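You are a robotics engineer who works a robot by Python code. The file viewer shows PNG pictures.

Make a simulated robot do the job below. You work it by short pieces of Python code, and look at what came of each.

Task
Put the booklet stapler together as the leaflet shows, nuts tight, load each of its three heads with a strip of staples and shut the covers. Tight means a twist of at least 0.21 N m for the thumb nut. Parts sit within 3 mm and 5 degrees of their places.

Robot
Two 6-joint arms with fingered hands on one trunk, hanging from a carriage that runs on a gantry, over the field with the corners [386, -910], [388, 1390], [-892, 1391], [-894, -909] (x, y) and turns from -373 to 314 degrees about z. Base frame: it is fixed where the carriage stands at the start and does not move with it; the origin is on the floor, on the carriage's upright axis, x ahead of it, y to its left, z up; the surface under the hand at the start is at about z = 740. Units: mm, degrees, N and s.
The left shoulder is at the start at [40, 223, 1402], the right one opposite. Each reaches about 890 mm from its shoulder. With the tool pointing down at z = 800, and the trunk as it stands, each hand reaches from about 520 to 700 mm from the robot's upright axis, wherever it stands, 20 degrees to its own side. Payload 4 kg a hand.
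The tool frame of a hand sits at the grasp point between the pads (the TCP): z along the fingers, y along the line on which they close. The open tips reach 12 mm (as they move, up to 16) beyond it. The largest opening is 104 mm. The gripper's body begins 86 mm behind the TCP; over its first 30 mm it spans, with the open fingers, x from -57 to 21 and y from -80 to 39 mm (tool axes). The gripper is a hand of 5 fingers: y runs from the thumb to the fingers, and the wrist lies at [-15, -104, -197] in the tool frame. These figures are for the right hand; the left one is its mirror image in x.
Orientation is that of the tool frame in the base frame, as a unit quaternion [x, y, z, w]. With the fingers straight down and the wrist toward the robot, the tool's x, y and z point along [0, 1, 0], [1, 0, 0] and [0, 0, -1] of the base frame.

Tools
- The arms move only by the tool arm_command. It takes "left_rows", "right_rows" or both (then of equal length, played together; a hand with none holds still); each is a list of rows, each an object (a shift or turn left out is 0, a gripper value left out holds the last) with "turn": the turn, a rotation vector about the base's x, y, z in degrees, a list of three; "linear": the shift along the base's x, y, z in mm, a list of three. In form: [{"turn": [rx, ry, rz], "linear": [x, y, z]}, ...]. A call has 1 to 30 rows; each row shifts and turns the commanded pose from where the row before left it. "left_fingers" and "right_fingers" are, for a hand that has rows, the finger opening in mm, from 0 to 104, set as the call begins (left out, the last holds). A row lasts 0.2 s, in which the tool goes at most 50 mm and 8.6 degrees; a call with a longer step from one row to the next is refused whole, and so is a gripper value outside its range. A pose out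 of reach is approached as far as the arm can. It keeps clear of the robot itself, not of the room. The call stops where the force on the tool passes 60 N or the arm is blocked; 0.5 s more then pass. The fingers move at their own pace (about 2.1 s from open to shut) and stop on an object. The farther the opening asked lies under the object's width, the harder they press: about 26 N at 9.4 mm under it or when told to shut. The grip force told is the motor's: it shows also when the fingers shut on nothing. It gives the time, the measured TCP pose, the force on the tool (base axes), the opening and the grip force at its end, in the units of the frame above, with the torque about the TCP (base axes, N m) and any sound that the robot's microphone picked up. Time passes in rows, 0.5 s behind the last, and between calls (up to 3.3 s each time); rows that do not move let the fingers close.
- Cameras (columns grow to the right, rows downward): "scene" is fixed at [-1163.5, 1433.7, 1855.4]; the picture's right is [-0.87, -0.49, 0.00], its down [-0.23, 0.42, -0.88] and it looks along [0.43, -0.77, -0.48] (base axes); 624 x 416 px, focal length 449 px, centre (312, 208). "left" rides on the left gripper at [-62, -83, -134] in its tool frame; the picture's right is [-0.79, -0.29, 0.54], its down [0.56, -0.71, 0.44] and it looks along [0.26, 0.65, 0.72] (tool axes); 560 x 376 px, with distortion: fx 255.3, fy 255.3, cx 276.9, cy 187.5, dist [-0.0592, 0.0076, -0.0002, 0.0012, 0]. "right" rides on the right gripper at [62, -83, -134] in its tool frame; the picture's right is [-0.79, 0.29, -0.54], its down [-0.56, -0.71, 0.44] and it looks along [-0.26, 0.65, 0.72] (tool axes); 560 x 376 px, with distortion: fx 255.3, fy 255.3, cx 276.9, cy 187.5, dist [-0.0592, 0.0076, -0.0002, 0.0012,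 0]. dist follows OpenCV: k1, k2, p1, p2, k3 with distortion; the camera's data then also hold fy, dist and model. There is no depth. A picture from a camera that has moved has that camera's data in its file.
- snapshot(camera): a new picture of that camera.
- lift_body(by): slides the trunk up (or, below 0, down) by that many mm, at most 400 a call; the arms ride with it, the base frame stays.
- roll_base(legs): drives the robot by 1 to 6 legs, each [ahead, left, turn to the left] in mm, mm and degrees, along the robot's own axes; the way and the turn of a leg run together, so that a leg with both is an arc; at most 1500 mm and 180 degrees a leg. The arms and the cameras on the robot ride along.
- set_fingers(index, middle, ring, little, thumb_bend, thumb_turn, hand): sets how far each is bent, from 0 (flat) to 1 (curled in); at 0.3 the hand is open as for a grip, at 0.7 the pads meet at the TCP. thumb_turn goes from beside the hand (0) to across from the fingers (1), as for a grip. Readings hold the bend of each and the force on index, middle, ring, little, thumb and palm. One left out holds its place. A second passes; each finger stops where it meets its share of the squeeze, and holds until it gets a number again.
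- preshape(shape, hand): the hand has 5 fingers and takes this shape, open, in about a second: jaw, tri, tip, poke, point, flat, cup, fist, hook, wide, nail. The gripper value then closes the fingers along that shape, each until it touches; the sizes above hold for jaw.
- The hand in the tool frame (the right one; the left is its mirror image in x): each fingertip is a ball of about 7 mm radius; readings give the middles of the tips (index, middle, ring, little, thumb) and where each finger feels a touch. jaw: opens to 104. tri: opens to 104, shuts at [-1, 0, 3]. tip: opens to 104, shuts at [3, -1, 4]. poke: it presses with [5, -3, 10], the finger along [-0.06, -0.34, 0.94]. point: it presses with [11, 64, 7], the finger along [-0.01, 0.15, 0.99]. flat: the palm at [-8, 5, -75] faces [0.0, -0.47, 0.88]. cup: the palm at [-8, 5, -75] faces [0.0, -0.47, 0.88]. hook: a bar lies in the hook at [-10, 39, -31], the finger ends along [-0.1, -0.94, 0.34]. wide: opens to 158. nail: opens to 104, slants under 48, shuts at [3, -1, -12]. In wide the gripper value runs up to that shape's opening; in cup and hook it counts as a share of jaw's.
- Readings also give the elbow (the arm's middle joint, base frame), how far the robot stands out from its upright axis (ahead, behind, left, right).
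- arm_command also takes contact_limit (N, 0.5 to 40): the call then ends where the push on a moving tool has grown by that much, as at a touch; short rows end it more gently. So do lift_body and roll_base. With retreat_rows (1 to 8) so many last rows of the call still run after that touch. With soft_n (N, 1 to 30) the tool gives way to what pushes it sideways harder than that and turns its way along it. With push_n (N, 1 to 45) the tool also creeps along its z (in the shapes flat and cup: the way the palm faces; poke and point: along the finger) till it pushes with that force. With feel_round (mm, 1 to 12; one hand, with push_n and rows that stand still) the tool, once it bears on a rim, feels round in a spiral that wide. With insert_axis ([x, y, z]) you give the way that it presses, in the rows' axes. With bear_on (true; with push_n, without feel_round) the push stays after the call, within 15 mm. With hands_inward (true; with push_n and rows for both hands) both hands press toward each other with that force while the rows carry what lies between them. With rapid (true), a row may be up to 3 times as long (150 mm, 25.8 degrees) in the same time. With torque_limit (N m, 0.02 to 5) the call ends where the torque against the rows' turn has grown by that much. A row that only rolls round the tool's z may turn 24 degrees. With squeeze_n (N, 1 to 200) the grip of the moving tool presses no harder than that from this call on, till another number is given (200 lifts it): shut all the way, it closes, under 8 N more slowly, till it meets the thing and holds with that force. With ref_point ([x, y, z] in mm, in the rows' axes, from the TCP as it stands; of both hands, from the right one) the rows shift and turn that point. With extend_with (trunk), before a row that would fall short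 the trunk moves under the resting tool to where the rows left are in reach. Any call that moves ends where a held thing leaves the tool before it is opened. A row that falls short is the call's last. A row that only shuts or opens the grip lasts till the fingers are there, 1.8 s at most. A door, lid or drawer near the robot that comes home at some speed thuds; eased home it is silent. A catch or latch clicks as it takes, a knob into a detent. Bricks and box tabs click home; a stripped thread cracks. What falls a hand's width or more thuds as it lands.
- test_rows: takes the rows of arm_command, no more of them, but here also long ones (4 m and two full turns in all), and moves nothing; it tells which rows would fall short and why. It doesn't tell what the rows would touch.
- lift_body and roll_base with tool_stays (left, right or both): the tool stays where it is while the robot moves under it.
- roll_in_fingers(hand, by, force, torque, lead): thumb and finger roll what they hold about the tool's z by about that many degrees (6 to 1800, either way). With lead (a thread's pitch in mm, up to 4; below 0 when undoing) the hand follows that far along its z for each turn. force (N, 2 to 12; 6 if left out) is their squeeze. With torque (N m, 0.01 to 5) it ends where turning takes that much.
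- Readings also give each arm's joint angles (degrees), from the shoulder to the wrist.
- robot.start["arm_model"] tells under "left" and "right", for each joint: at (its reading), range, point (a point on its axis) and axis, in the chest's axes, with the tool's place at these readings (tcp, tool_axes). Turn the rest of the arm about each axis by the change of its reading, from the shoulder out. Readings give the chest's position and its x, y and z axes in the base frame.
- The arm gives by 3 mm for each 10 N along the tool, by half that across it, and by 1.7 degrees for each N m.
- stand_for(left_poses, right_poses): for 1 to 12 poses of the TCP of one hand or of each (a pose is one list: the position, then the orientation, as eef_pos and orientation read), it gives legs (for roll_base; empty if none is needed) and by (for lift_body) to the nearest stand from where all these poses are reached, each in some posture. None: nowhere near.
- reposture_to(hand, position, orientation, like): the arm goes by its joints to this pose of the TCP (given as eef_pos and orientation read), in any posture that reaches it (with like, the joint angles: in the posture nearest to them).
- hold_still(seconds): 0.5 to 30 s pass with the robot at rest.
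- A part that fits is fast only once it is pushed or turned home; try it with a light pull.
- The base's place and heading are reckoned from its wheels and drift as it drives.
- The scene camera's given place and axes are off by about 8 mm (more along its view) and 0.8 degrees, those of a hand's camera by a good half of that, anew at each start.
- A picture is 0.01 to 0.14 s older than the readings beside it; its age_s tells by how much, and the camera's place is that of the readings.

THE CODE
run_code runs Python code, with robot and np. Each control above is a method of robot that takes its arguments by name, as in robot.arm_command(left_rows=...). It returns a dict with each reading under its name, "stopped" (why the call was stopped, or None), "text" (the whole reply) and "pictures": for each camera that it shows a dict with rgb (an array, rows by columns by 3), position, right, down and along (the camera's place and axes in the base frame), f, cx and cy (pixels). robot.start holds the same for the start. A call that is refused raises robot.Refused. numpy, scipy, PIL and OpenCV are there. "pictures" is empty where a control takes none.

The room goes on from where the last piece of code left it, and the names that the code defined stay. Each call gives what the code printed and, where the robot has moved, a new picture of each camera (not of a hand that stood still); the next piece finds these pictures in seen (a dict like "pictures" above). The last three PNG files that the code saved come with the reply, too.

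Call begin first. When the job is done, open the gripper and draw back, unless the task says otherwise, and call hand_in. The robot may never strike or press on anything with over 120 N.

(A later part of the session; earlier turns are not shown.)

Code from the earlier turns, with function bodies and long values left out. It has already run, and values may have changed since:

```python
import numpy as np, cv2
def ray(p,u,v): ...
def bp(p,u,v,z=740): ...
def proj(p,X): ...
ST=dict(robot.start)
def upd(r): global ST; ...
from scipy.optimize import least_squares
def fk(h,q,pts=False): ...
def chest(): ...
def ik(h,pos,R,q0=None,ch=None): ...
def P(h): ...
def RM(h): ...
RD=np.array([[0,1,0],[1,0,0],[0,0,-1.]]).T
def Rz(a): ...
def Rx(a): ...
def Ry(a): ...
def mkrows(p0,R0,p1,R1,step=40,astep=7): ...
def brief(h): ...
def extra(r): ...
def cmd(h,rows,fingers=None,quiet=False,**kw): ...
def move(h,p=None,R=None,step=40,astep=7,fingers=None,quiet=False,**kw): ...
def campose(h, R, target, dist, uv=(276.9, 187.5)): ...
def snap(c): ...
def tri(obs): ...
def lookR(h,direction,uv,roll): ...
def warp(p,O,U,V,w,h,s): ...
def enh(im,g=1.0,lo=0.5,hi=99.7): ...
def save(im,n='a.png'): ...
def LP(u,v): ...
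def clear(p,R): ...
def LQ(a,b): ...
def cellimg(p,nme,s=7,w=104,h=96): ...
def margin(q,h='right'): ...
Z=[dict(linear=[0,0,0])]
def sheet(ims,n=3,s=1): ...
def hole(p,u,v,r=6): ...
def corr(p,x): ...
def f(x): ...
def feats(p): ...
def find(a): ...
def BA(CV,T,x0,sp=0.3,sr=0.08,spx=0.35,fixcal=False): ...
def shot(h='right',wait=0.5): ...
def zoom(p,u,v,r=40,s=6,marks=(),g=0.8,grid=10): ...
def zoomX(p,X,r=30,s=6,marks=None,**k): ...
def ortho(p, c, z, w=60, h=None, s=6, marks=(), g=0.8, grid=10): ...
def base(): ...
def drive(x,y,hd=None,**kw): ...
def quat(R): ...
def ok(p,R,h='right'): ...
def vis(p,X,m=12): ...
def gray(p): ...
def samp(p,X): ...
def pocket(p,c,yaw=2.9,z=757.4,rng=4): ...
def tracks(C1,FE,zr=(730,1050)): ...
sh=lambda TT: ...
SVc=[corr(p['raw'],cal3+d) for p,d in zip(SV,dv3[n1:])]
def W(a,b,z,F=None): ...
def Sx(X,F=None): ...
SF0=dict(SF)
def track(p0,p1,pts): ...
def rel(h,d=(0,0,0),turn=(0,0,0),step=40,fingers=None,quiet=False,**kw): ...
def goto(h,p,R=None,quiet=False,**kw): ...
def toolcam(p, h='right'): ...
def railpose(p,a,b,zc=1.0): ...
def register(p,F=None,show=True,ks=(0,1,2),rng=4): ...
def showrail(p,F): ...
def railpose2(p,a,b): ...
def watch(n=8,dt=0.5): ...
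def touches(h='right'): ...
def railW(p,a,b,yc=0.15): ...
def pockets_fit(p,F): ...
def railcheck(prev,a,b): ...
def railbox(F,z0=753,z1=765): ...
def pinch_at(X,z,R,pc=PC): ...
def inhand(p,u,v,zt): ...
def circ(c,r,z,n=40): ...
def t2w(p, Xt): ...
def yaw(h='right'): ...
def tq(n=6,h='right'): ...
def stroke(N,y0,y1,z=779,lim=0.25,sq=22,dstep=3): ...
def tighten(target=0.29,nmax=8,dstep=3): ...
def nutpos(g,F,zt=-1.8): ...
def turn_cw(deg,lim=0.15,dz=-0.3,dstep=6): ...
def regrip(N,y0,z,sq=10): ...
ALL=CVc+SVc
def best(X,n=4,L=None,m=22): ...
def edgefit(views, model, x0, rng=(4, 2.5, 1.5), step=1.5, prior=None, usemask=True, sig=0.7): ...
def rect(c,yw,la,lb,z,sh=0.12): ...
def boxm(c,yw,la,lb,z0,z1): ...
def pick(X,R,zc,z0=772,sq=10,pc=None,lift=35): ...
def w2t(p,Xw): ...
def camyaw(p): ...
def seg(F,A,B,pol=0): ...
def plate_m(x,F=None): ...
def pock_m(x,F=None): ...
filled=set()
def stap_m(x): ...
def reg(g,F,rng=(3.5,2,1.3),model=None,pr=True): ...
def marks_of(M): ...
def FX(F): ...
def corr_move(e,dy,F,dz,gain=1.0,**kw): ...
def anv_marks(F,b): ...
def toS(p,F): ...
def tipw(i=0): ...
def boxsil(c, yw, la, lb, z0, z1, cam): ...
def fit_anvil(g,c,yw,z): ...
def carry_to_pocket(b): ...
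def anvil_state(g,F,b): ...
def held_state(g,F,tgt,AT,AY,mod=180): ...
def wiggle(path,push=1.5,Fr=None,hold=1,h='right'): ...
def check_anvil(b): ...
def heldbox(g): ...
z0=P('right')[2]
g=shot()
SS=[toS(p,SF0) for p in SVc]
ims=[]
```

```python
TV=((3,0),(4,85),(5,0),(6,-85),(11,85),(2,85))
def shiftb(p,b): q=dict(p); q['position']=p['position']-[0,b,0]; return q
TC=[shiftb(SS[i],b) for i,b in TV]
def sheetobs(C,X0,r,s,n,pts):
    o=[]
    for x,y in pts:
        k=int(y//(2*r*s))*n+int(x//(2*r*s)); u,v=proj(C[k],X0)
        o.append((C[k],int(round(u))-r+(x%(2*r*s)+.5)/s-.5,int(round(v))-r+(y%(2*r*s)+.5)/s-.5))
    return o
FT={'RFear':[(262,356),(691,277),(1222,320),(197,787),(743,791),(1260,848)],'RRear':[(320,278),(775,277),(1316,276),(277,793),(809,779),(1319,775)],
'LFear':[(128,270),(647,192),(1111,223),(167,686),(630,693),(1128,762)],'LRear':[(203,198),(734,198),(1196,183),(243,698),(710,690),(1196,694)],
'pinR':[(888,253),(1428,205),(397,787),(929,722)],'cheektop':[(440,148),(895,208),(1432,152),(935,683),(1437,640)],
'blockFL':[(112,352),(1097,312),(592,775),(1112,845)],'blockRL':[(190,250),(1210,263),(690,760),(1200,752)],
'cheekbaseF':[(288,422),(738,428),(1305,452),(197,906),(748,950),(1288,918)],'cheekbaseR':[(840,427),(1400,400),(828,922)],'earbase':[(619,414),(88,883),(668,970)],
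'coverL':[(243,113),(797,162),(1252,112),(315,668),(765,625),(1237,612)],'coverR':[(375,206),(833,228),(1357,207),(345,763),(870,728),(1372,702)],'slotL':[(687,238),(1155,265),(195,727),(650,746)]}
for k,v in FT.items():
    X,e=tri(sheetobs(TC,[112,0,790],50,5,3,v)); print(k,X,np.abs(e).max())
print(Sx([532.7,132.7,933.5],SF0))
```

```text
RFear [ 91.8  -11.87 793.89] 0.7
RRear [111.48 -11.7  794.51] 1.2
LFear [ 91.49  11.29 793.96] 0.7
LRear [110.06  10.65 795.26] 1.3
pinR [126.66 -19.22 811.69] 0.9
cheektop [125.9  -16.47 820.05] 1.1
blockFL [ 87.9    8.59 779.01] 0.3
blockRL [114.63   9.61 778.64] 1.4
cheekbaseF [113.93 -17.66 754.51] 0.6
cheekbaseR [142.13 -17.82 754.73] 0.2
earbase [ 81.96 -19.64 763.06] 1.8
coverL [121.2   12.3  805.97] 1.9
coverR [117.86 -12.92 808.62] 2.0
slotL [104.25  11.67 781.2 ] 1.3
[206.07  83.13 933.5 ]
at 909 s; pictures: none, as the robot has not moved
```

```python
SP={}
for k,v in dict(s1={10:(187,156),7:(147.5,138),3:(263.5,161),1:(82,55),0:(191.5,133)},s2={10:(167.5,254.5),7:(106.5,207.5),3:(207,203.5),1:(85,139.5),0:(159,202)},s3={9:(174.5,230.5),11:(94,263),21:(116.5,100),20:(195,57)}).items():
    X,e=tri([(ALL[i],*q) for i,q in v.items()]); print(k,X,e); SP[k]=X
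def safe_drive(x,y,hd=0):
    b=base(); hx=P('right')[0]+max(0,x-b[0])
    if hx>375 and P('right')[2]<980: rel('right',[375-hx,0,0],step=15,quiet=True)
    return drive(x,y,hd)
goto('right',[330,130,850],Rz(10)@RD,quiet=True)
cmd('right',Z,28,quiet=True)
safe_drive(-240,560)
R=Rz(20)@RD
PC=np.array([3.4,-0.9,0])
goto('right',pinch_at(SP['s3'][:2]+[10,-25],810,R,PC),R); g1=shot()
goto('right',pinch_at(SP['s3'],790,R,PC),R); g2=shot()
def cylm(c,r,z0,z1): return [circ(c,r,z0),circ(c,r,z1)]
save(np.hstack([zoomX(g,[*SP['s3'][:2],757],28,10,marks=cylm(SP['s3'],7,740.3,768)) for g in(g1,g2)]))
```

```text
s1 [422.09 538.82 765.49] [[-0.5, -0.2], [1.0, -0.3], [-0.3, 0.4], [-0.2, 0.3], [-0.0, -0.0]]
s2 [354.73 478.81 766.21] [[-0.0, 0.3], [-0.0, -0.2], [-0.1, 0.2], [0.1, 0.3], [0.2, -0.6]]
s3 [266.44 281.14 764.23] [[-1.2, 0.7], [-0.2, 0.0], [1.0, 0.4], [0.3, -0.4]]
base [-240.8   560.3    -0.12] R [235.  232.2 851.6] L [ 225.3  981.5 1052.7] None 
right t=916.5 p=[278.5 251.8 809.1] F=[0.9, -0.8, -0.4] T=[0.02, -0.03, 0.01] gap=28.9 gf=0.2 ff=[0.0, 0.0, 0.1, 0.0, 0.0, 0.0] stop=None err [ 0.05 -1.46 -0.9 ] [0.  0.  0.2] []
right t=918.7 p=[267.3 277.6 791.1] F=[-0.2, -0.3, -0.4] T=[0.01, -0.01, -0.05] gap=28.9 gf=0.0 ff=[0.1, 0.0, 0.0, 0.0, 0.1, 0.0] stop=None err [-1.15 -0.66  1.1 ] [-0.1  -0.35 -0.05] []
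at 919 s; pictures: scene, right, left, a.png
```

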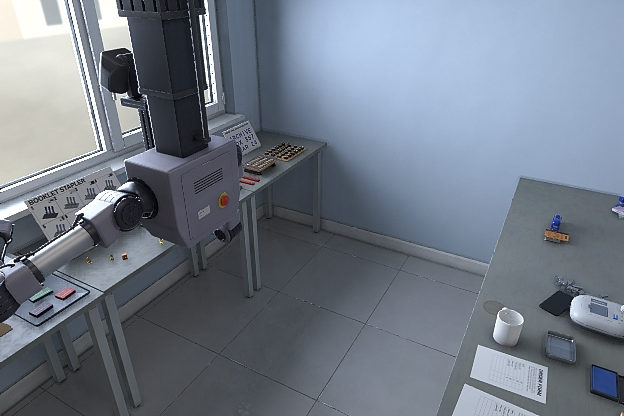

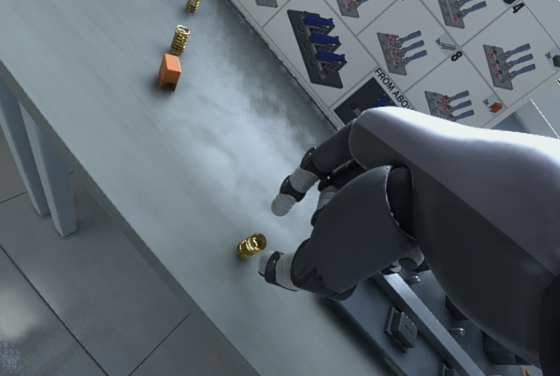

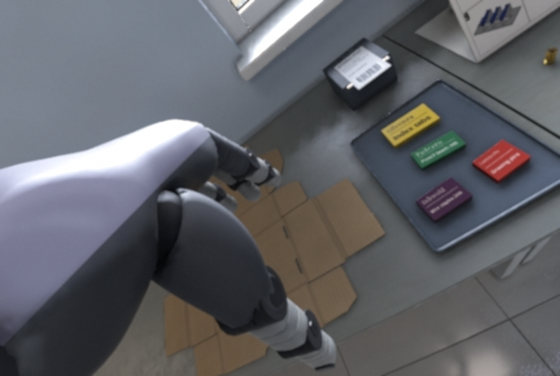

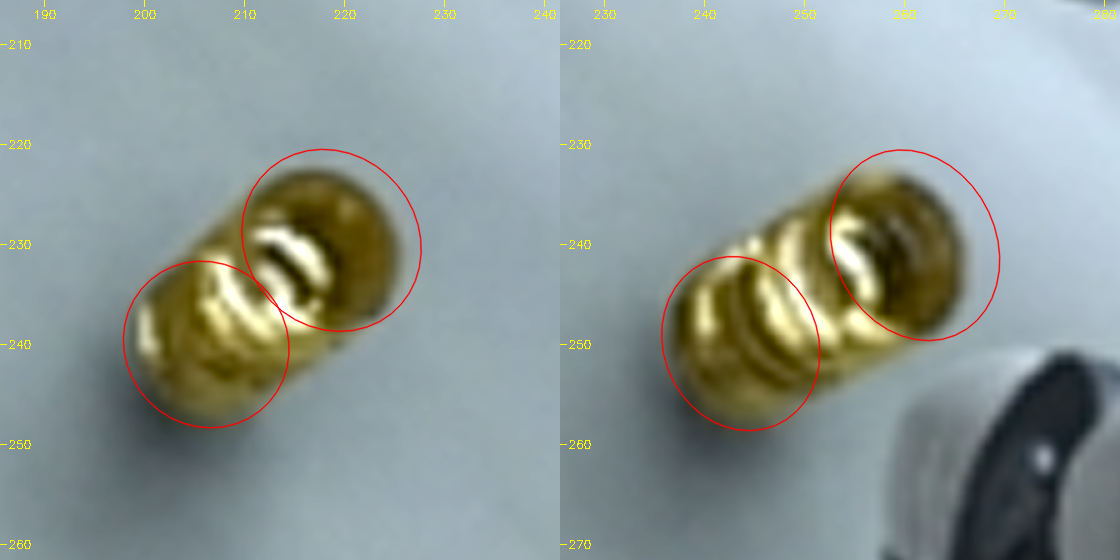

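```python
def yellow(g):
    a=g['rgb'].astype(float); return ((a[...,0]+a[...,1])/2-a[...,2])/(a.sum(-1)/3+25)
def spring_fit(g,c,z0,z1,r=6.6,tilt=False):
    u,v=proj(g,[c[0],c[1],(z0+z1)/2]); u0,v0=int(u)-30,int(v)-30; s=4
    Y=cv2.resize(cv2.getRectSubPix(yellow(g).astype(np.float32),(60,60),(u0+29.5,v0+29.5)),None,fx=s,fy=s,interpolation=cv2.INTER_CUBIC)
    m=(Y>0.13).astype(np.uint8); m=cv2.morphologyEx(m,cv2.MORPH_CLOSE,np.ones((13,13),np.uint8))
    n,lab,st,ce=cv2.connectedComponentsWithStats(m); k=1+np.argmax(st[1:,4]); pts=cv2.findNonZero((lab==k).astype(np.uint8))[:,0]
    q=(pts+.5)/s-.5+[u0,v0]; th=np.radians(np.arange(0,360,10)); D=np.stack([np.cos(th),np.sin(th)],1); sup=(q@D.T).max(0)
    def f(x):
        cb=x[:2]+(x[2:4] if tilt else 0)
        M=proj(g,np.vstack([circ(cb,r,z0),circ(x[:2],r,z1)])); return np.r_[(M@D.T).max(0)-sup,x[2:4]*0.3]
    s_=least_squares(f,[c[0],c[1],0,0],loss='soft_l1',f_scale=0.5); return s_.x,round(s_.fun[:36].mean(),2),round(s_.fun[:36].std(),2)
for g in(g1,g2): print(spring_fit(g,SP['s3'],741,765))
def approach(X,R,zc,meas,pc=None,z0=None,tol=0.6):
    pc=PC if pc is None else pc
    goto('right',pinch_at(X,z0 or zc+18,R,pc),R,quiet=True)
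    r=rel('right',[0,0,zc-P('right')[2]],step=3,contact_limit=2.5,quiet=True)
    if r['stopped']: print('TOUCH',brief('right'))
    for i in range(3):
        g=shot(); c=meas(g); e=np.r_[c[:2]-t2w(g,pc)[:2],zc-(t2w(g,[0,0,0])[2]+P('right')[2])/2]; print('off',e)
        if np.linalg.norm(e[:2])<tol and abs(e[2])<0.8: break
        if np.linalg.norm(e)>5: print('too far'); break
        rel('right',e*0.9,quiet=True)
    return g,c
X=spring_fit(g2,SP['s3'],741,765)[0]
g,c=approach(X,R,764.5,lambda g:spring_fit(g,X,741,765)[0])
save(zoom(g,272,235,35,10,marks=cylm(c,6.6,741,765)))
```

```text
(array([266.4 , 281.03,   0.  ,   0.  ]), np.float64(0.2), np.float64(0.19))
(array([265.78, 281.44,   0.  ,   0.  ]), np.float64(0.3), np.float64(0.25))
off [-0.65  1.21 -0.34]
off [ 0.09  0.15 -0.07]
at 924 s; pictures: scene, right, a.png
```

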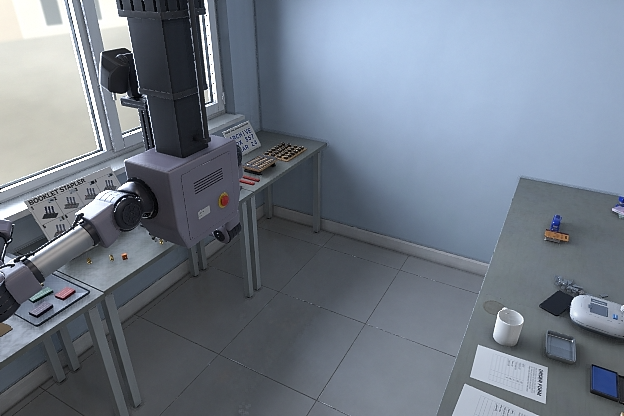

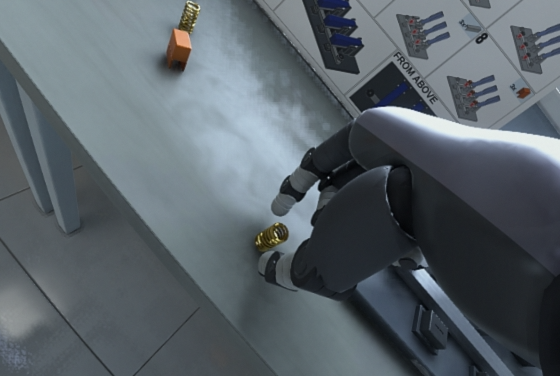

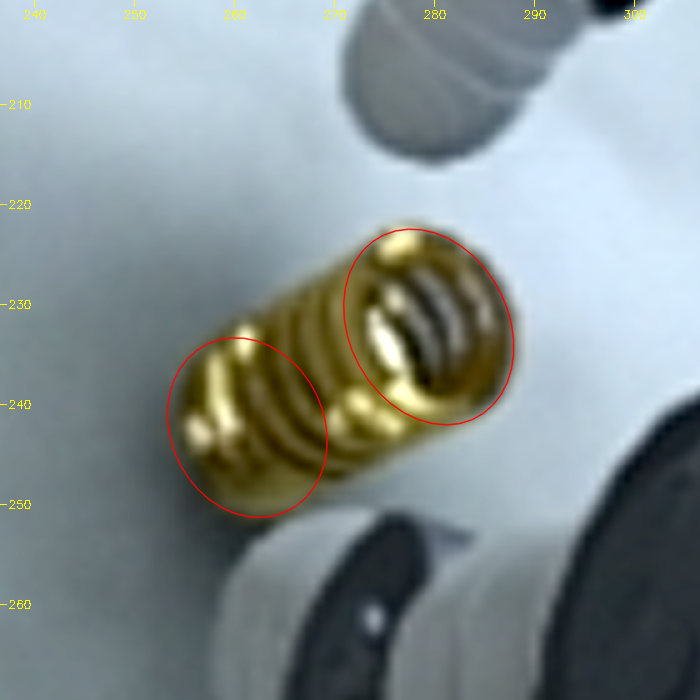

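```python
gS=g
cmd('right',Z*4,0,squeeze_n=6); print(touches(),ST['right_fingertips'])
H0=shot(); rel('right',[0,0,30],step=6); H1=shot(); print(touches())
def spring_held(g,zt,show=True):
    c=t2w(g,[PC[0],PC[1],zt]); x,m,s=spring_fit(g,c,c[2]-24,c[2],tilt=True); print('spring',x,m,s)
    top=np.r_[x[:2],c[2]]; bot=np.r_[x[:2]+x[2:4],c[2]-24]
    return top,bot,[circ(top,6.6,top[2]),circ(bot,6.6,bot[2])]
ims=[]
for g in(H0,H1):
    top,bot,mk=spring_held(g,-0.5); ims.append(zoom(g,272,235,30,10,marks=mk))
save(np.hstack(ims))
```

```text
right t=925.8 p=[267.5 279.5 763.9] F=[0.2, 0.3, -1.1] T=[-0.02, 0.01, -0.01] gap=8.9 gf=5.9 ff=[5.4, 0.1, 0.1, 0.1, 5.5, 0.0] stop=None right joints allow a turn about the tool's z of: [90.0, -150.0]
[array([5.3, 4. , 3.5]), array([ 0.9, -7.3,  2.6])] [[5.9, 7.8, 3.5], [-10.2, -3.6, -57.4], [-26.8, -5.1, -65.5], [-41.9, -8.9, -67.5], [0.1, -13.9, 3.1]]
right t=927.7 p=[269.2 278.2 795.2] F=[-1.2, -0.6, 0.6] T=[0.0, 0.01, -0.03] gap=8.9 gf=5.7 ff=[5.5, 0.0, 0.0, 0.1, 5.5, 0.0] stop=None right joints allow a turn about the tool's z of: [80.0, -100.0]
[array([5.1, 4.9, 3.6]), array([ 2.1, -7.1,  2.8])]
spring [263.4  282.77   1.5   -2.38] 0.85 1.59
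spring [264.81 282.62   1.77  -2.21] 0.84 1.58
at 928 s; pictures: scene, right, a.png
```

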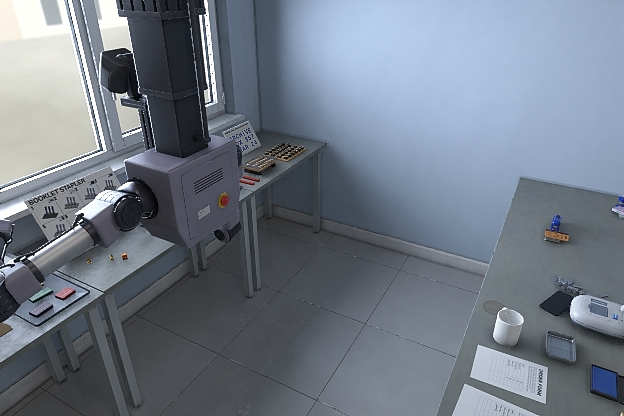

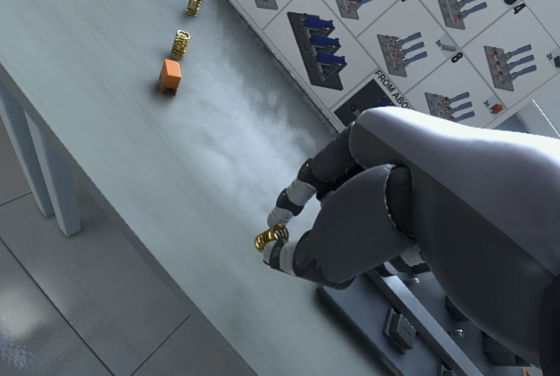

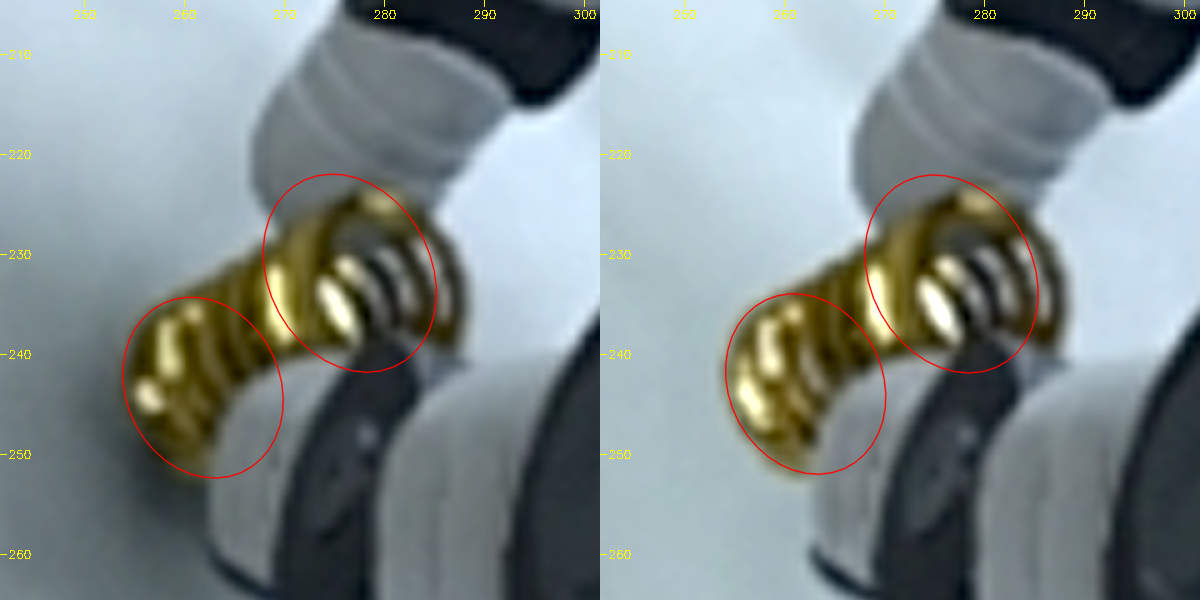

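```python
SB=inhand(H1,261.8,242.9,23.5); STp=inhand(H1,279.8,233.2,-0.5); print(SB,STp)
SF=dict(o=np.array([331.3,39.3,0]),yaw=2.95)
def pegm(F,b): return [circ(W(61,b,0,F),4,753.3+F['o'][2]),circ(W(61,b,0,F),2.5,768+F['o'][2])]
def carry_spring(b):
    move('right',[330,P('right')[1]-20,835],Rz(20)@RD,step=20,quiet=True)
    safe_drive(-140,b+370)
    R=Rz(78)@RD
    goto('right',pinch_at(W(20,b,0),835,R,SB),R,step=20,quiet=True)
    goto('right',pinch_at(W(61,b,0),803,R,SB),R,step=10,contact_limit=3)
    g=shot(); print(Sx(t2w(g,SB))-[61,b,0])
    save(zoom(g,262,240,36,12,marks=pegm(SF,b)+[circ(t2w(g,SB),6.6,t2w(g,SB)[2])],g=0.6)); return g
g=carry_spring(-85)
```

```text
[ 3.2 -1.4 23.5] [ 3.4  -1.88 -0.5 ]
base [-138.6   289.6     0.05] R [375.5 -10.1 832.8] L [ 325.6  711.7 1053.2] None 
right t=939.4 p=[400.5 -42.  801.9] F=[-0.1, 1.0, 0.6] T=[-0.03, -0.01, 0.0] gap=10.4 gf=6.2 ff=[5.7, 0.0, 0.1, 0.1, 5.7, 0.0] stop=None err [ 0.48 -0.25 -1.1 ] [ 0.08 -0.35  0.07] []
[  2.05  -0.28 778.09]
at 940 s; pictures: scene, right, left, a.png
```

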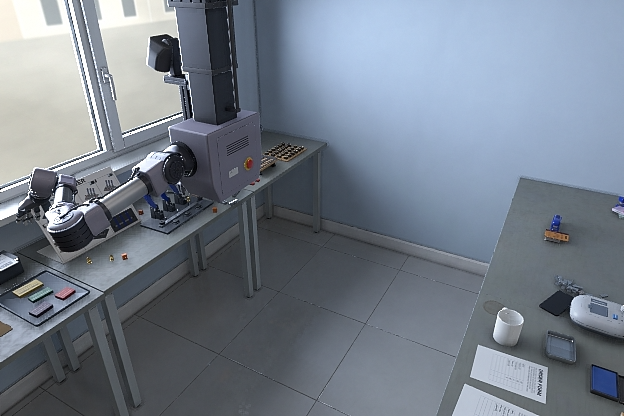

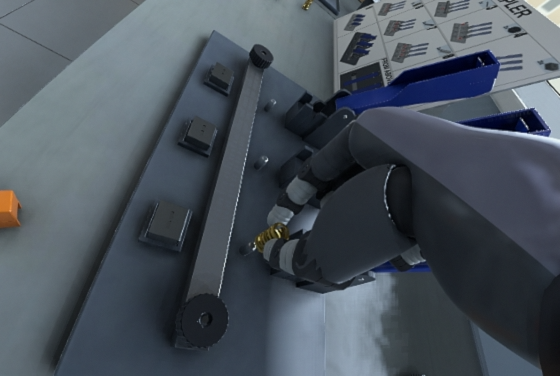

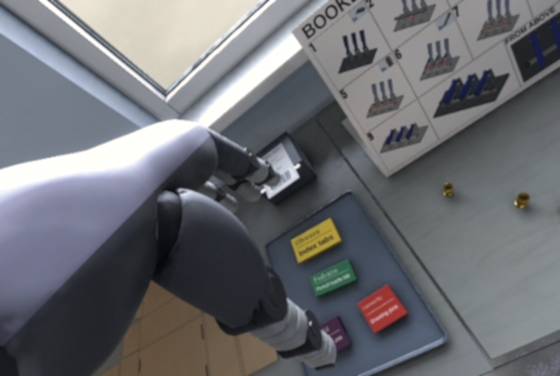

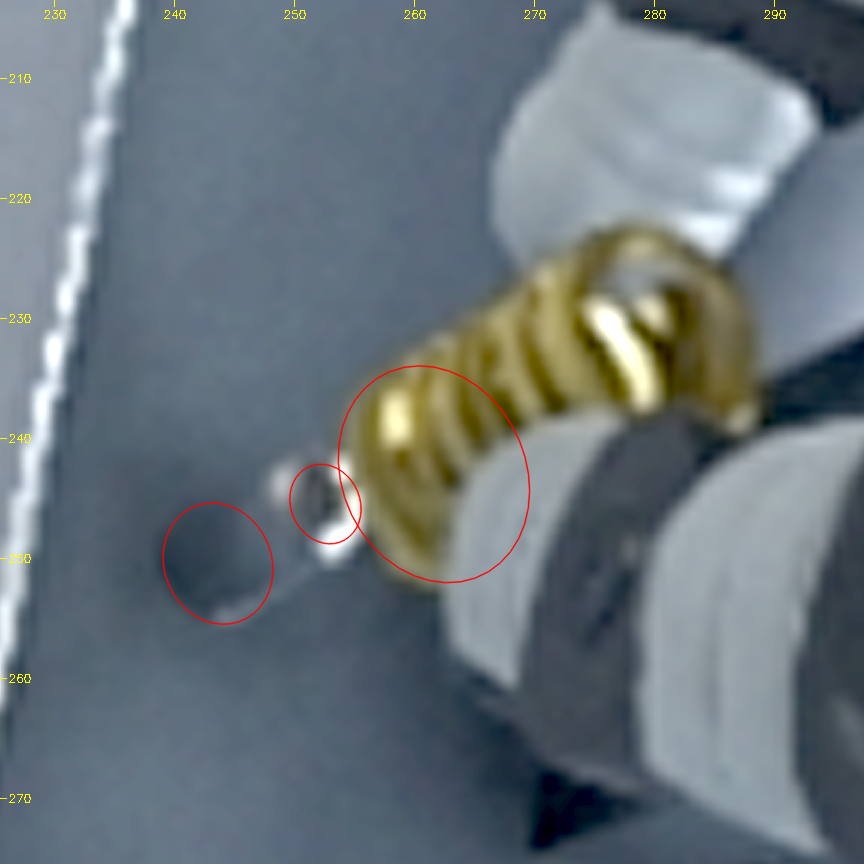

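```python
def spring_off(g,b,uv=None):
    pk=W(61,b,768) if uv is None else bp(g,*uv,768)
    e=t2w(g,SB)-pk; print('spring-peg',e); return e
e=spring_off(g,-85,(251.8,244.8))
rel('right',[-e[0],-e[1],-6],step=4,quiet=True)
g=shot(); e=spring_off(g,-85); im=zoom(g,262,240,30,10,marks=pegm(SF,-85)+[circ(t2w(g,SB),6.6,t2w(g,SB)[2])],g=0.6)
r=rel('right',[0,0,-22],step=1.2,contact_limit=2.5)
g=shot(); e=spring_off(g,-85); print(touches(),ST['right_mean force'])
save(np.hstack([im,zoom(g,262,240,30,10,marks=pegm(SF,-85),g=0.6)]))
```

```text
spring-peg [ 2.84 -0.45 10.09]
spring-peg [-2.76  0.53  3.81]
right t=945.6 p=[398.2 -42.6 776.9] F=[-0.6, -0.1, 2.3] T=[0.0, 0.02, -0.01] gap=10.5 gf=6.5 ff=[6.4, 0.0, 0.0, 0.0, 6.1, 0.1] stop=stopped in row 19 (right hand): the force on the tool changed by as much as was asked; the commanded pose now lies on the row's line, as far along as the tool got right joints allow a turn about the tool's z of: [230.0, -40.0] | stopped in row 19 (right hand): the force on the tool changed by as much as was asked; the commanded pose now lies on the row's line, as far along as the tool got
spring-peg [ -0.8   -1.79 -15.74]
[array([5.1, 4. , 4.2]), array([ 1.2, -8.8,  2. ])] [-0.65, -0.14, 1.73]
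at 946 s; pictures: scene, right, a.png
```

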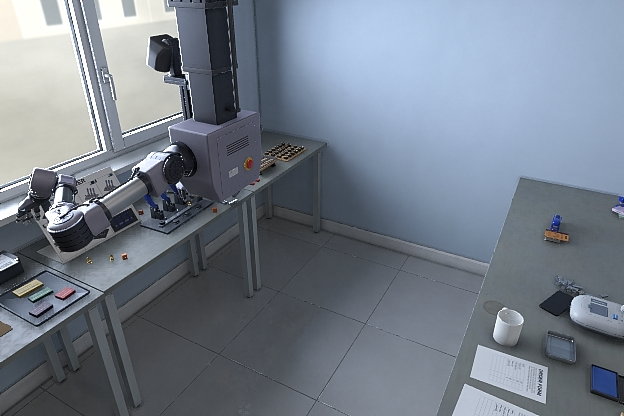

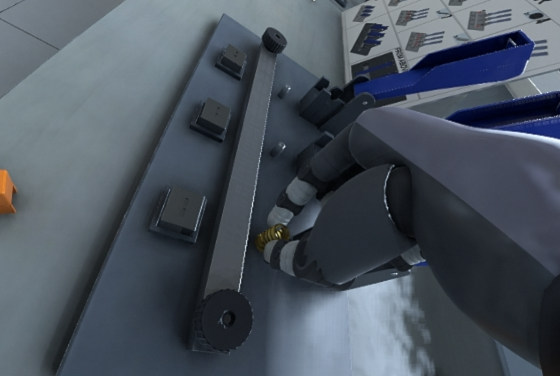

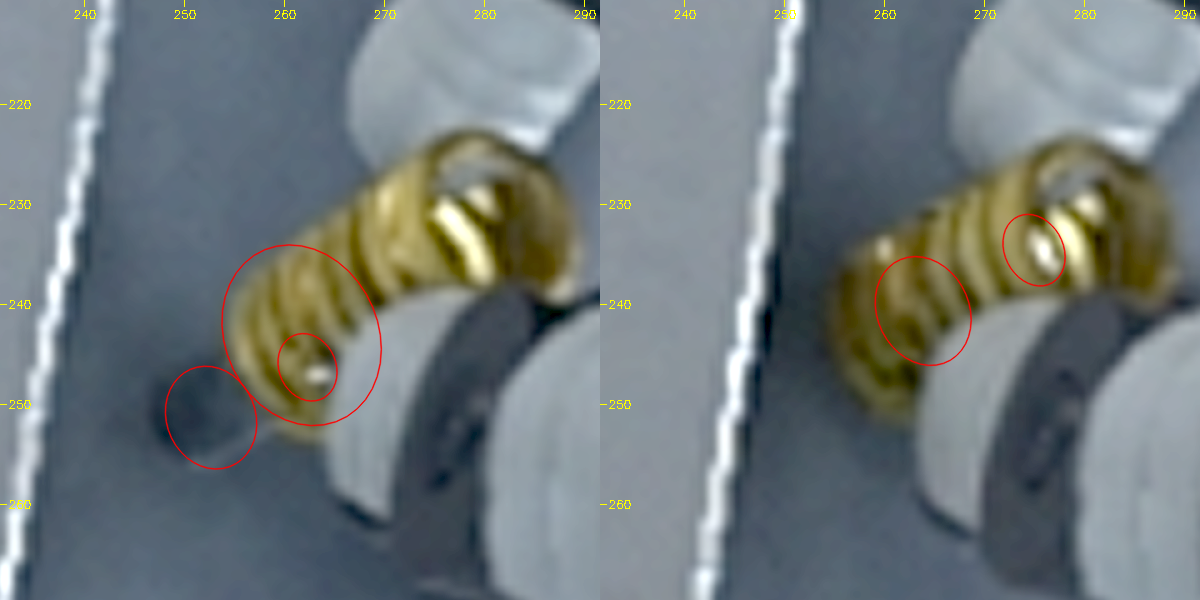

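```python
def release_spring():
    rel('right',[0,0,0.5],quiet=True); cmd('right',Z*3,26,quiet=True); rel('right',[-2,0,22],step=5,quiet=True)
    g=shot(); rel('right',[-45,0,30],step=15,quiet=True); return g
g=release_spring(); im=zoom(g,255,245,36,9,marks=pegm(SF,-85),g=0.6)
def fetch_spring(k,bx,by,yw):
    move('right',[340,P('right')[1],840],Rz(20)@RD,step=25,quiet=True)
    safe_drive(bx,by)
    R=Rz(yw)@RD
    goto('right',pinch_at(SP[k],820,R,PC),R,quiet=True,step=25)
    goto('right',pinch_at(SP[k],792,R,PC),R,quiet=True,step=15); g2=shot()
    X,m,s=spring_fit(g2,SP[k],741,765); print(X,m,s)
    g,c=approach(X,R,764.5,lambda g:spring_fit(g,X,741,765)[0])
    return g,c
g,c=fetch_spring('s2',-200,770,10)
save(np.hstack([im,zoom(g,272,235,36,9,marks=cylm(c,6.6,741,765))]))
```

```text
base [-198.1   774.     -0.21] R [280.  440.8 841.2] L [ 268.3 1194.1 1053.3] None 
[354.39 479.6    0.     0.  ] 0.11 0.29
off [-0.39  0.9   1.4 ]
off [ 1.41 -0.67 -1.74]
off [-0.99  1.06  1.69]
at 968 s; pictures: scene, right, left, a.png
```

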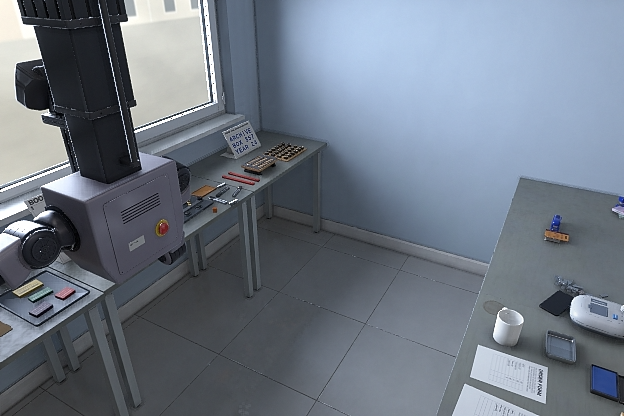

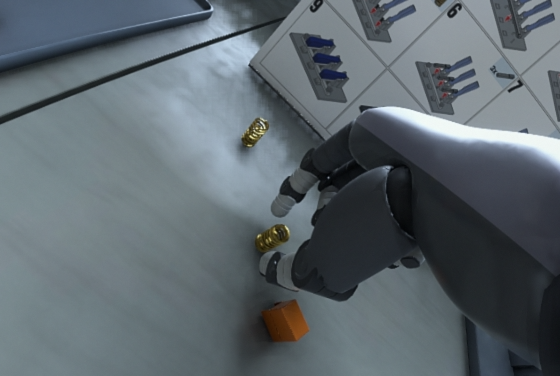

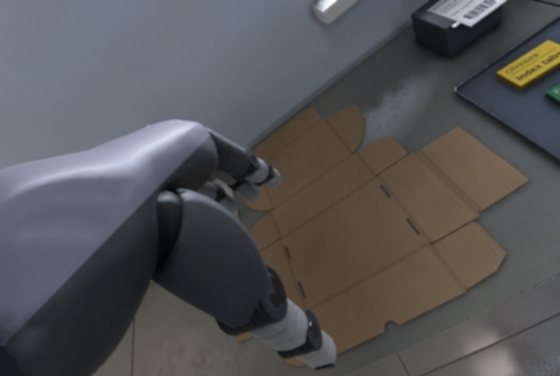

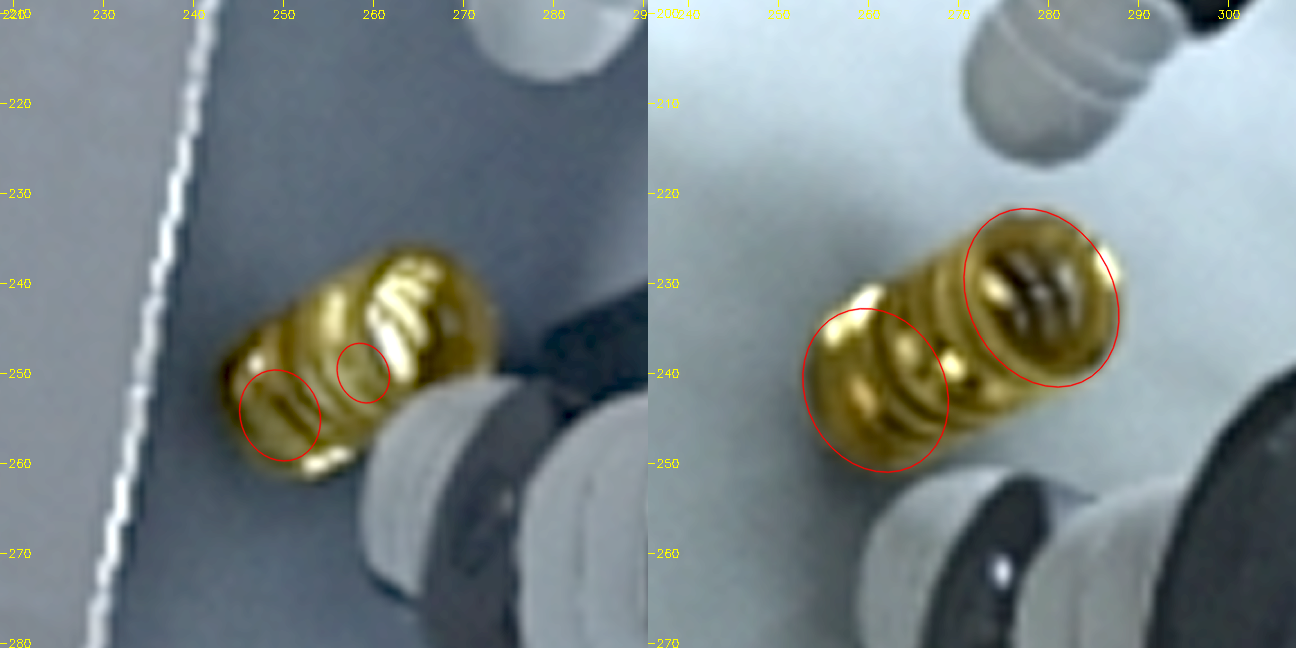

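```python
def center(meas,zc,pc=None,tol=0.8,gain=0.55,n=4):
    pc=PC if pc is None else pc
    for i in range(n):
        g=shot(); c=meas(g); e=np.r_[c[:2]-t2w(g,pc)[:2],zc-(t2w(g,[0,0,0])[2]+P('right')[2])/2]; print('off',e)
        if (np.linalg.norm(e[:2])<tol and abs(e[2])<1.0) or i==n-1: break
        if np.linalg.norm(e)>6: print('too far'); break
        rel('right',e*gain,quiet=True)
    return g,c
def approach(X,R,zc,meas,pc=None,z0=None,tol=0.8):
    pc=PC if pc is None else pc
    goto('right',pinch_at(X,z0 or zc+18,R,pc),R,quiet=True)
    r=rel('right',[0,0,zc-P('right')[2]],step=3,contact_limit=2.5,quiet=True)
    if r['stopped']: print('TOUCH',brief('right'))
    return center(meas,zc,pc,tol)
X=c; g,c=center(lambda g:spring_fit(g,X,741,765)[0],764.5)
def grab_spring():
    cmd('right',Z*4,0,squeeze_n=6); print(touches())
    H0=shot(); rel('right',[0,0,40],step=6,quiet=True); H1=shot(); zt=(H0['tp'][2]+t2w(H0,[0,0,0])[2])/2-765; print(touches(),zt)
    save(np.hstack([zoom(g,272,235,30,10,marks=[circ(t2w(g,v),6.6,t2w(g,v)[2]) for v in(SB,STp)],grid=5) for g in(H0,H1)])); return H0,H1
H0,H1=grab_spring()
```

```text
off [ 0.29 -1.04 -1.13]
off [ 0.02 -0.25 -1.25]
off [-0.48  0.06  0.71]
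right t=972.7 p=[356.3 475.9 763.5] F=[0.4, 0.3, 0.2] T=[0.06, 0.01, -0.01] gap=9.2 gf=5.7 ff=[5.1, 0.0, 0.0, 0.0, 5.1, 0.0] stop=None right joints allow a turn about the tool's z of: [140.0, -90.0]
[array([5.8, 4.5, 4.4]), array([ 0.8, -7.7,  2.8])]
[array([5.2, 4.1, 3.1]), array([ 0.7, -7.9,  3.1])] -1.2075593107051645
at 976 s; pictures: scene, right, a.png
```

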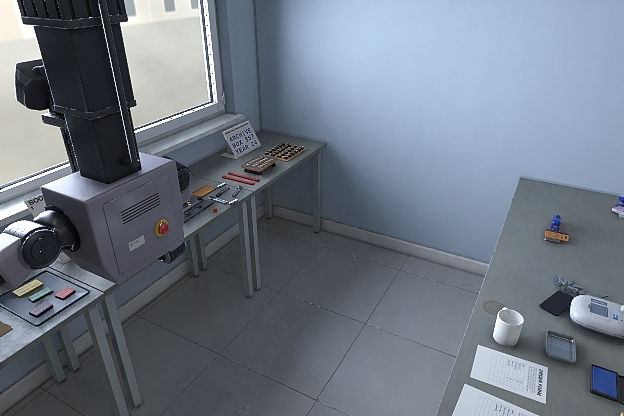

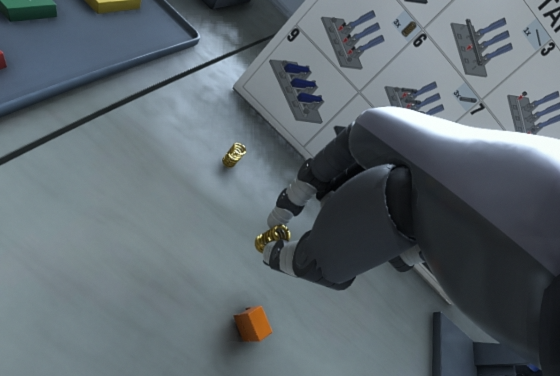

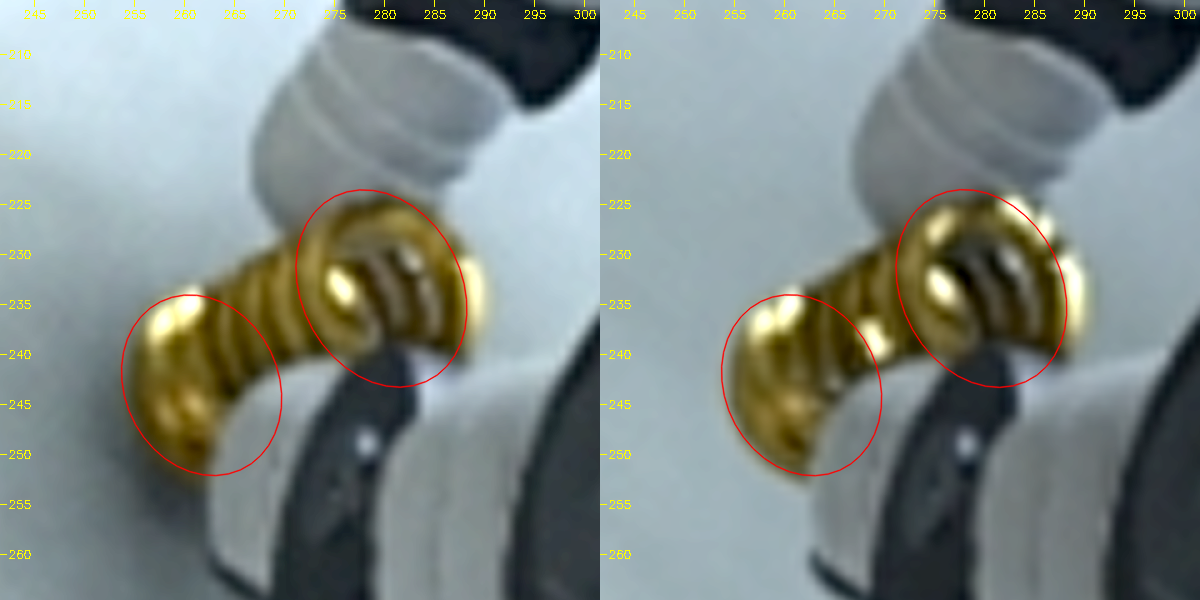

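```python
SB=inhand(H1,262.5,243.2,23.0)
g=carry_spring(0)
```

```text
base [-140.3   369.7    -0.56] R [372.8  52.3 835.6] L [ 327.4  788.6 1052.6] None 
right t=987.1 p=[395.4  43.5 803.4] F=[-0.4, -0.6, -0.6] T=[0.01, 0.01, 0.03] gap=11.0 gf=5.8 ff=[5.3, 0.1, 0.1, 0.0, 5.3, 0.0] stop=None err [0.1 0.1 0.4] [-0.11  0.01 -0.06] []
[  1.6   -3.34 780.23]
at 988 s; pictures: scene, right, left, a.png
```

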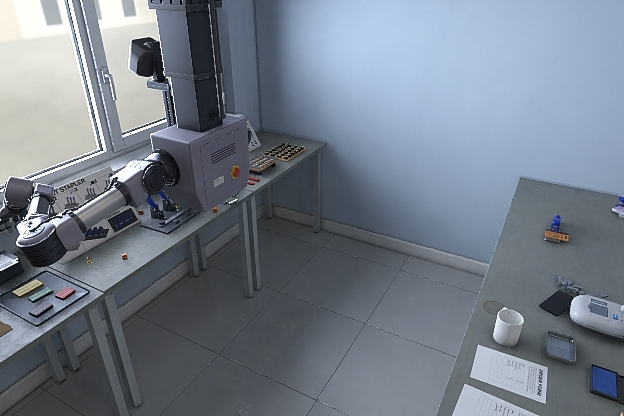

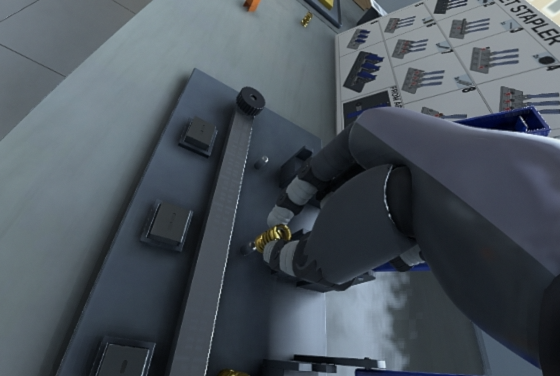

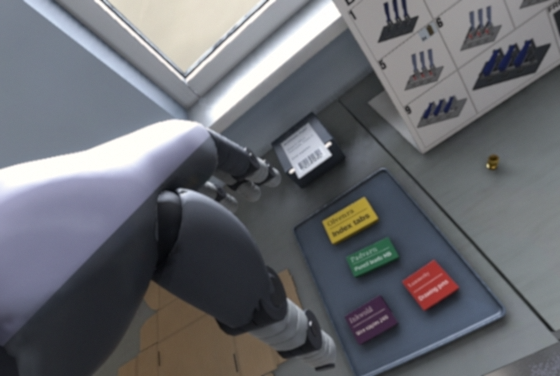

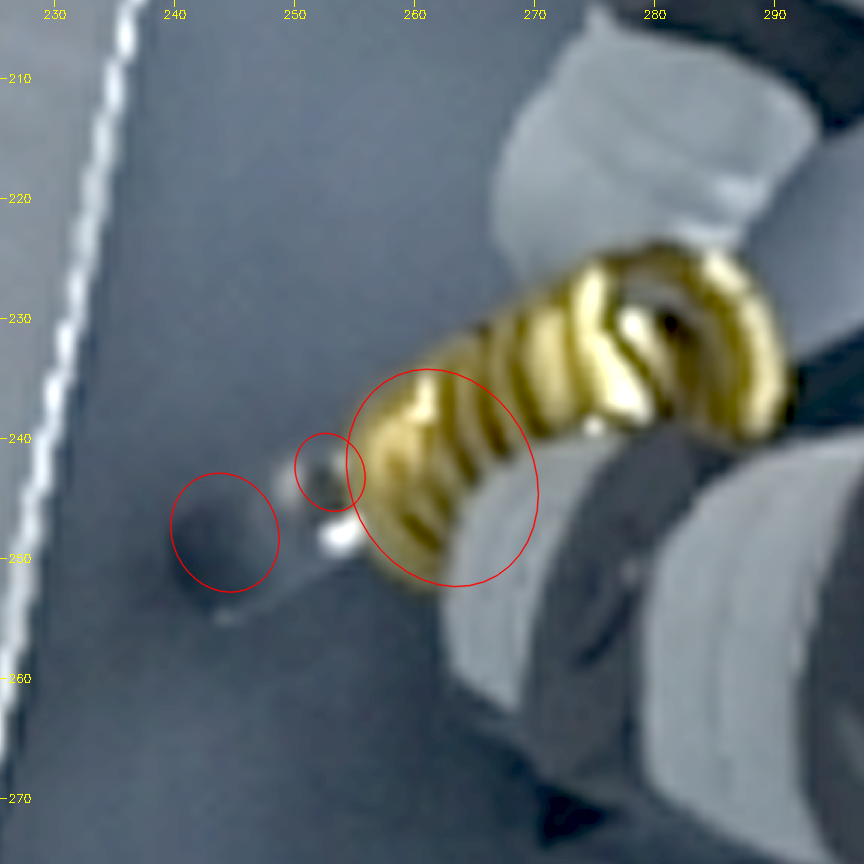

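```python
def put_spring(g,b,uv):
    e=spring_off(g,b,uv)
    rel('right',[-0.75*e[0],-0.75*e[1],-5],step=4,quiet=True)
    g=shot(); im=zoom(g,262,240,30,10,marks=pegm(SF,b)+[circ(t2w(g,SB),6.6,t2w(g,SB)[2])],g=0.6)
    r=rel('right',[0,0,-25],step=1.2,contact_limit=2.5)
    g=shot(); print(touches(),ST['right_mean force']); im2=zoom(g,262,240,30,10,marks=pegm(SF,b),g=0.6)
    if P('right')[2]<779:
        g=release_spring(); save(np.hstack([im,im2,zoom(g,255,245,30,10,marks=pegm(SF,b),g=0.6)])); return True
    save(np.hstack([im,im2])); return False
print(put_spring(g,0,(252.6,244.5)))
```

```text
spring-peg [ 1.87 -1.88 12.23]
right t=993.8 p=[394.4  44.7 777.4] F=[0.0, 0.2, 1.8] T=[0.03, -0.03, -0.02] gap=11.1 gf=5.9 ff=[5.8, 0.0, 0.0, 0.0, 5.7, 0.1] stop=stopped in row 21 (right hand): the force on the tool changed by as much as was asked; the commanded pose now lies on the row's line, as far along as the tool got right joints allow a turn about the tool's z of: [220.0, -30.0] | stopped in row 21 (right hand): the force on the tool changed by as much as was asked; the commanded pose now lies on the row's line, as far along as the tool got
[array([4.8, 4. , 2.5]), array([ 1. , -7.9,  2.5])] [0.27, -0.28, 0.85]
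True
at 999 s; pictures: scene, right, a.png
```

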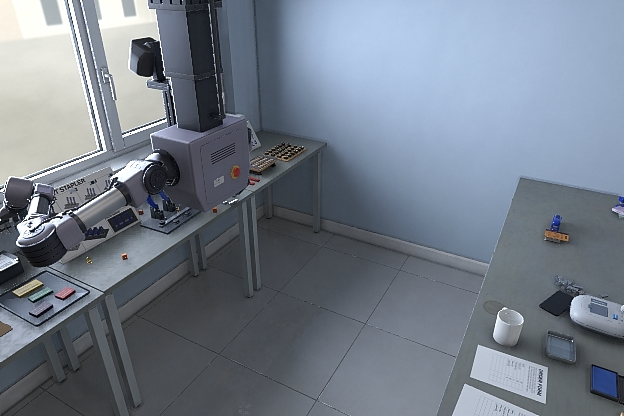

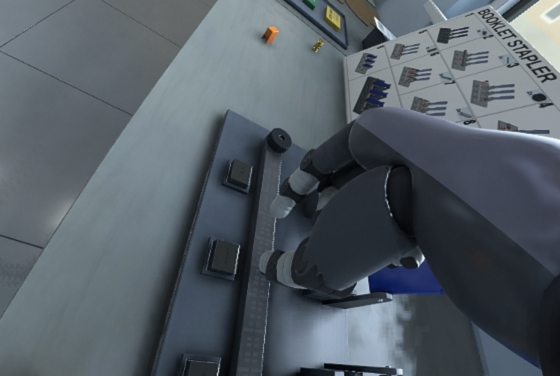

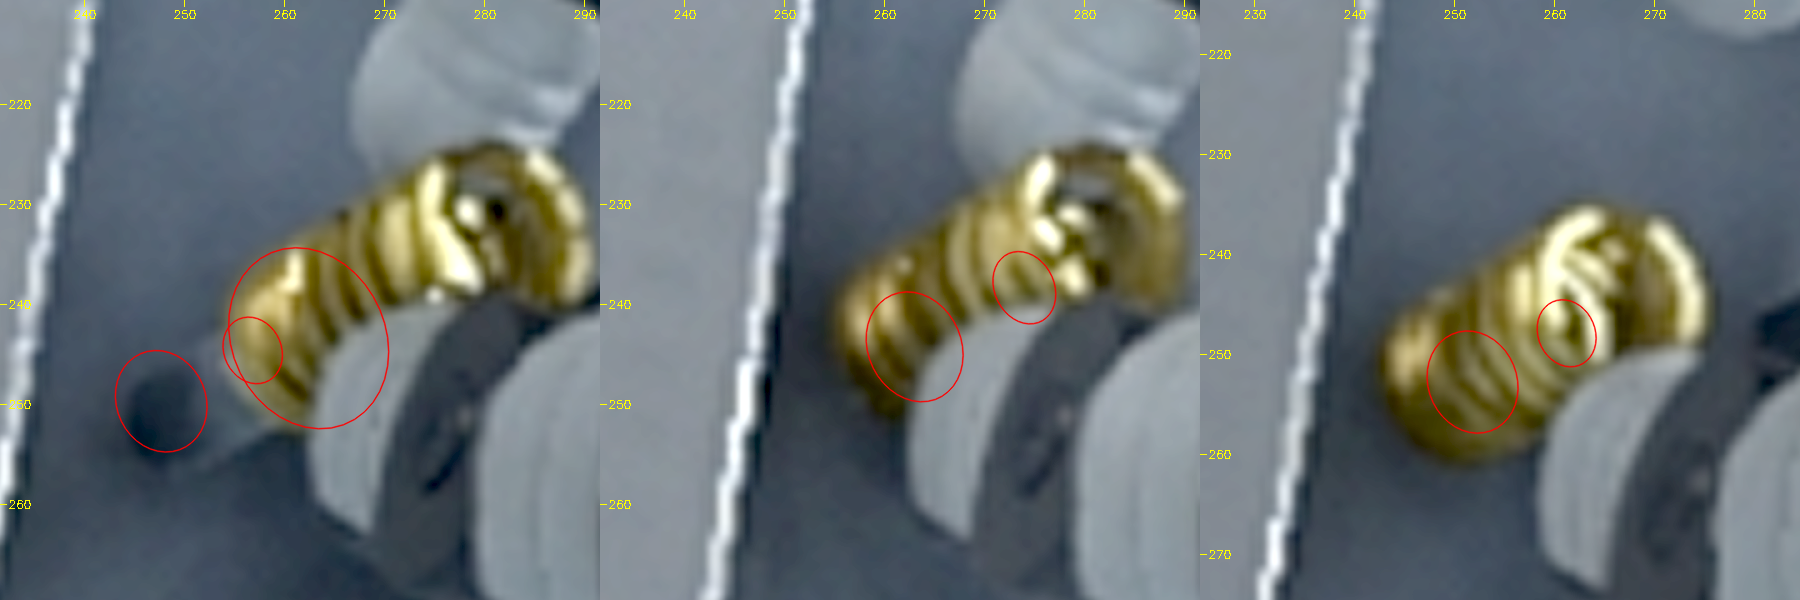

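```python
g,c=fetch_spring('s1',-150,830,15)
H0,H1=grab_spring()
```

```text
base [-150.6   831.3    -0.64] R [333.2 505.7 841.9] L [ 317.8 1249.5 1052.6] None 
[422.32 539.18   0.     0.  ] -0.15 0.36
off [-0.09  0.55 -0.27]
right t=1015.5 p=[423.7 537.  764.9] F=[-0.4, -0.8, 0.6] T=[0.0, -0.01, -0.02] gap=7.3 gf=6.0 ff=[6.1, 0.0, 0.1, 0.0, 6.1, 0.0] stop=None right joints allow a turn about the tool's z of: [130.0, -70.0]
[array([5.1, 3.7, 4.5]), array([ 0.2, -7.8,  3.4])]
[array([4.9, 4.9, 4.4]), array([ 0.4, -7.9,  2.8])] -0.185366467366066
at 1018 s; pictures: scene, right, left, a.png
```

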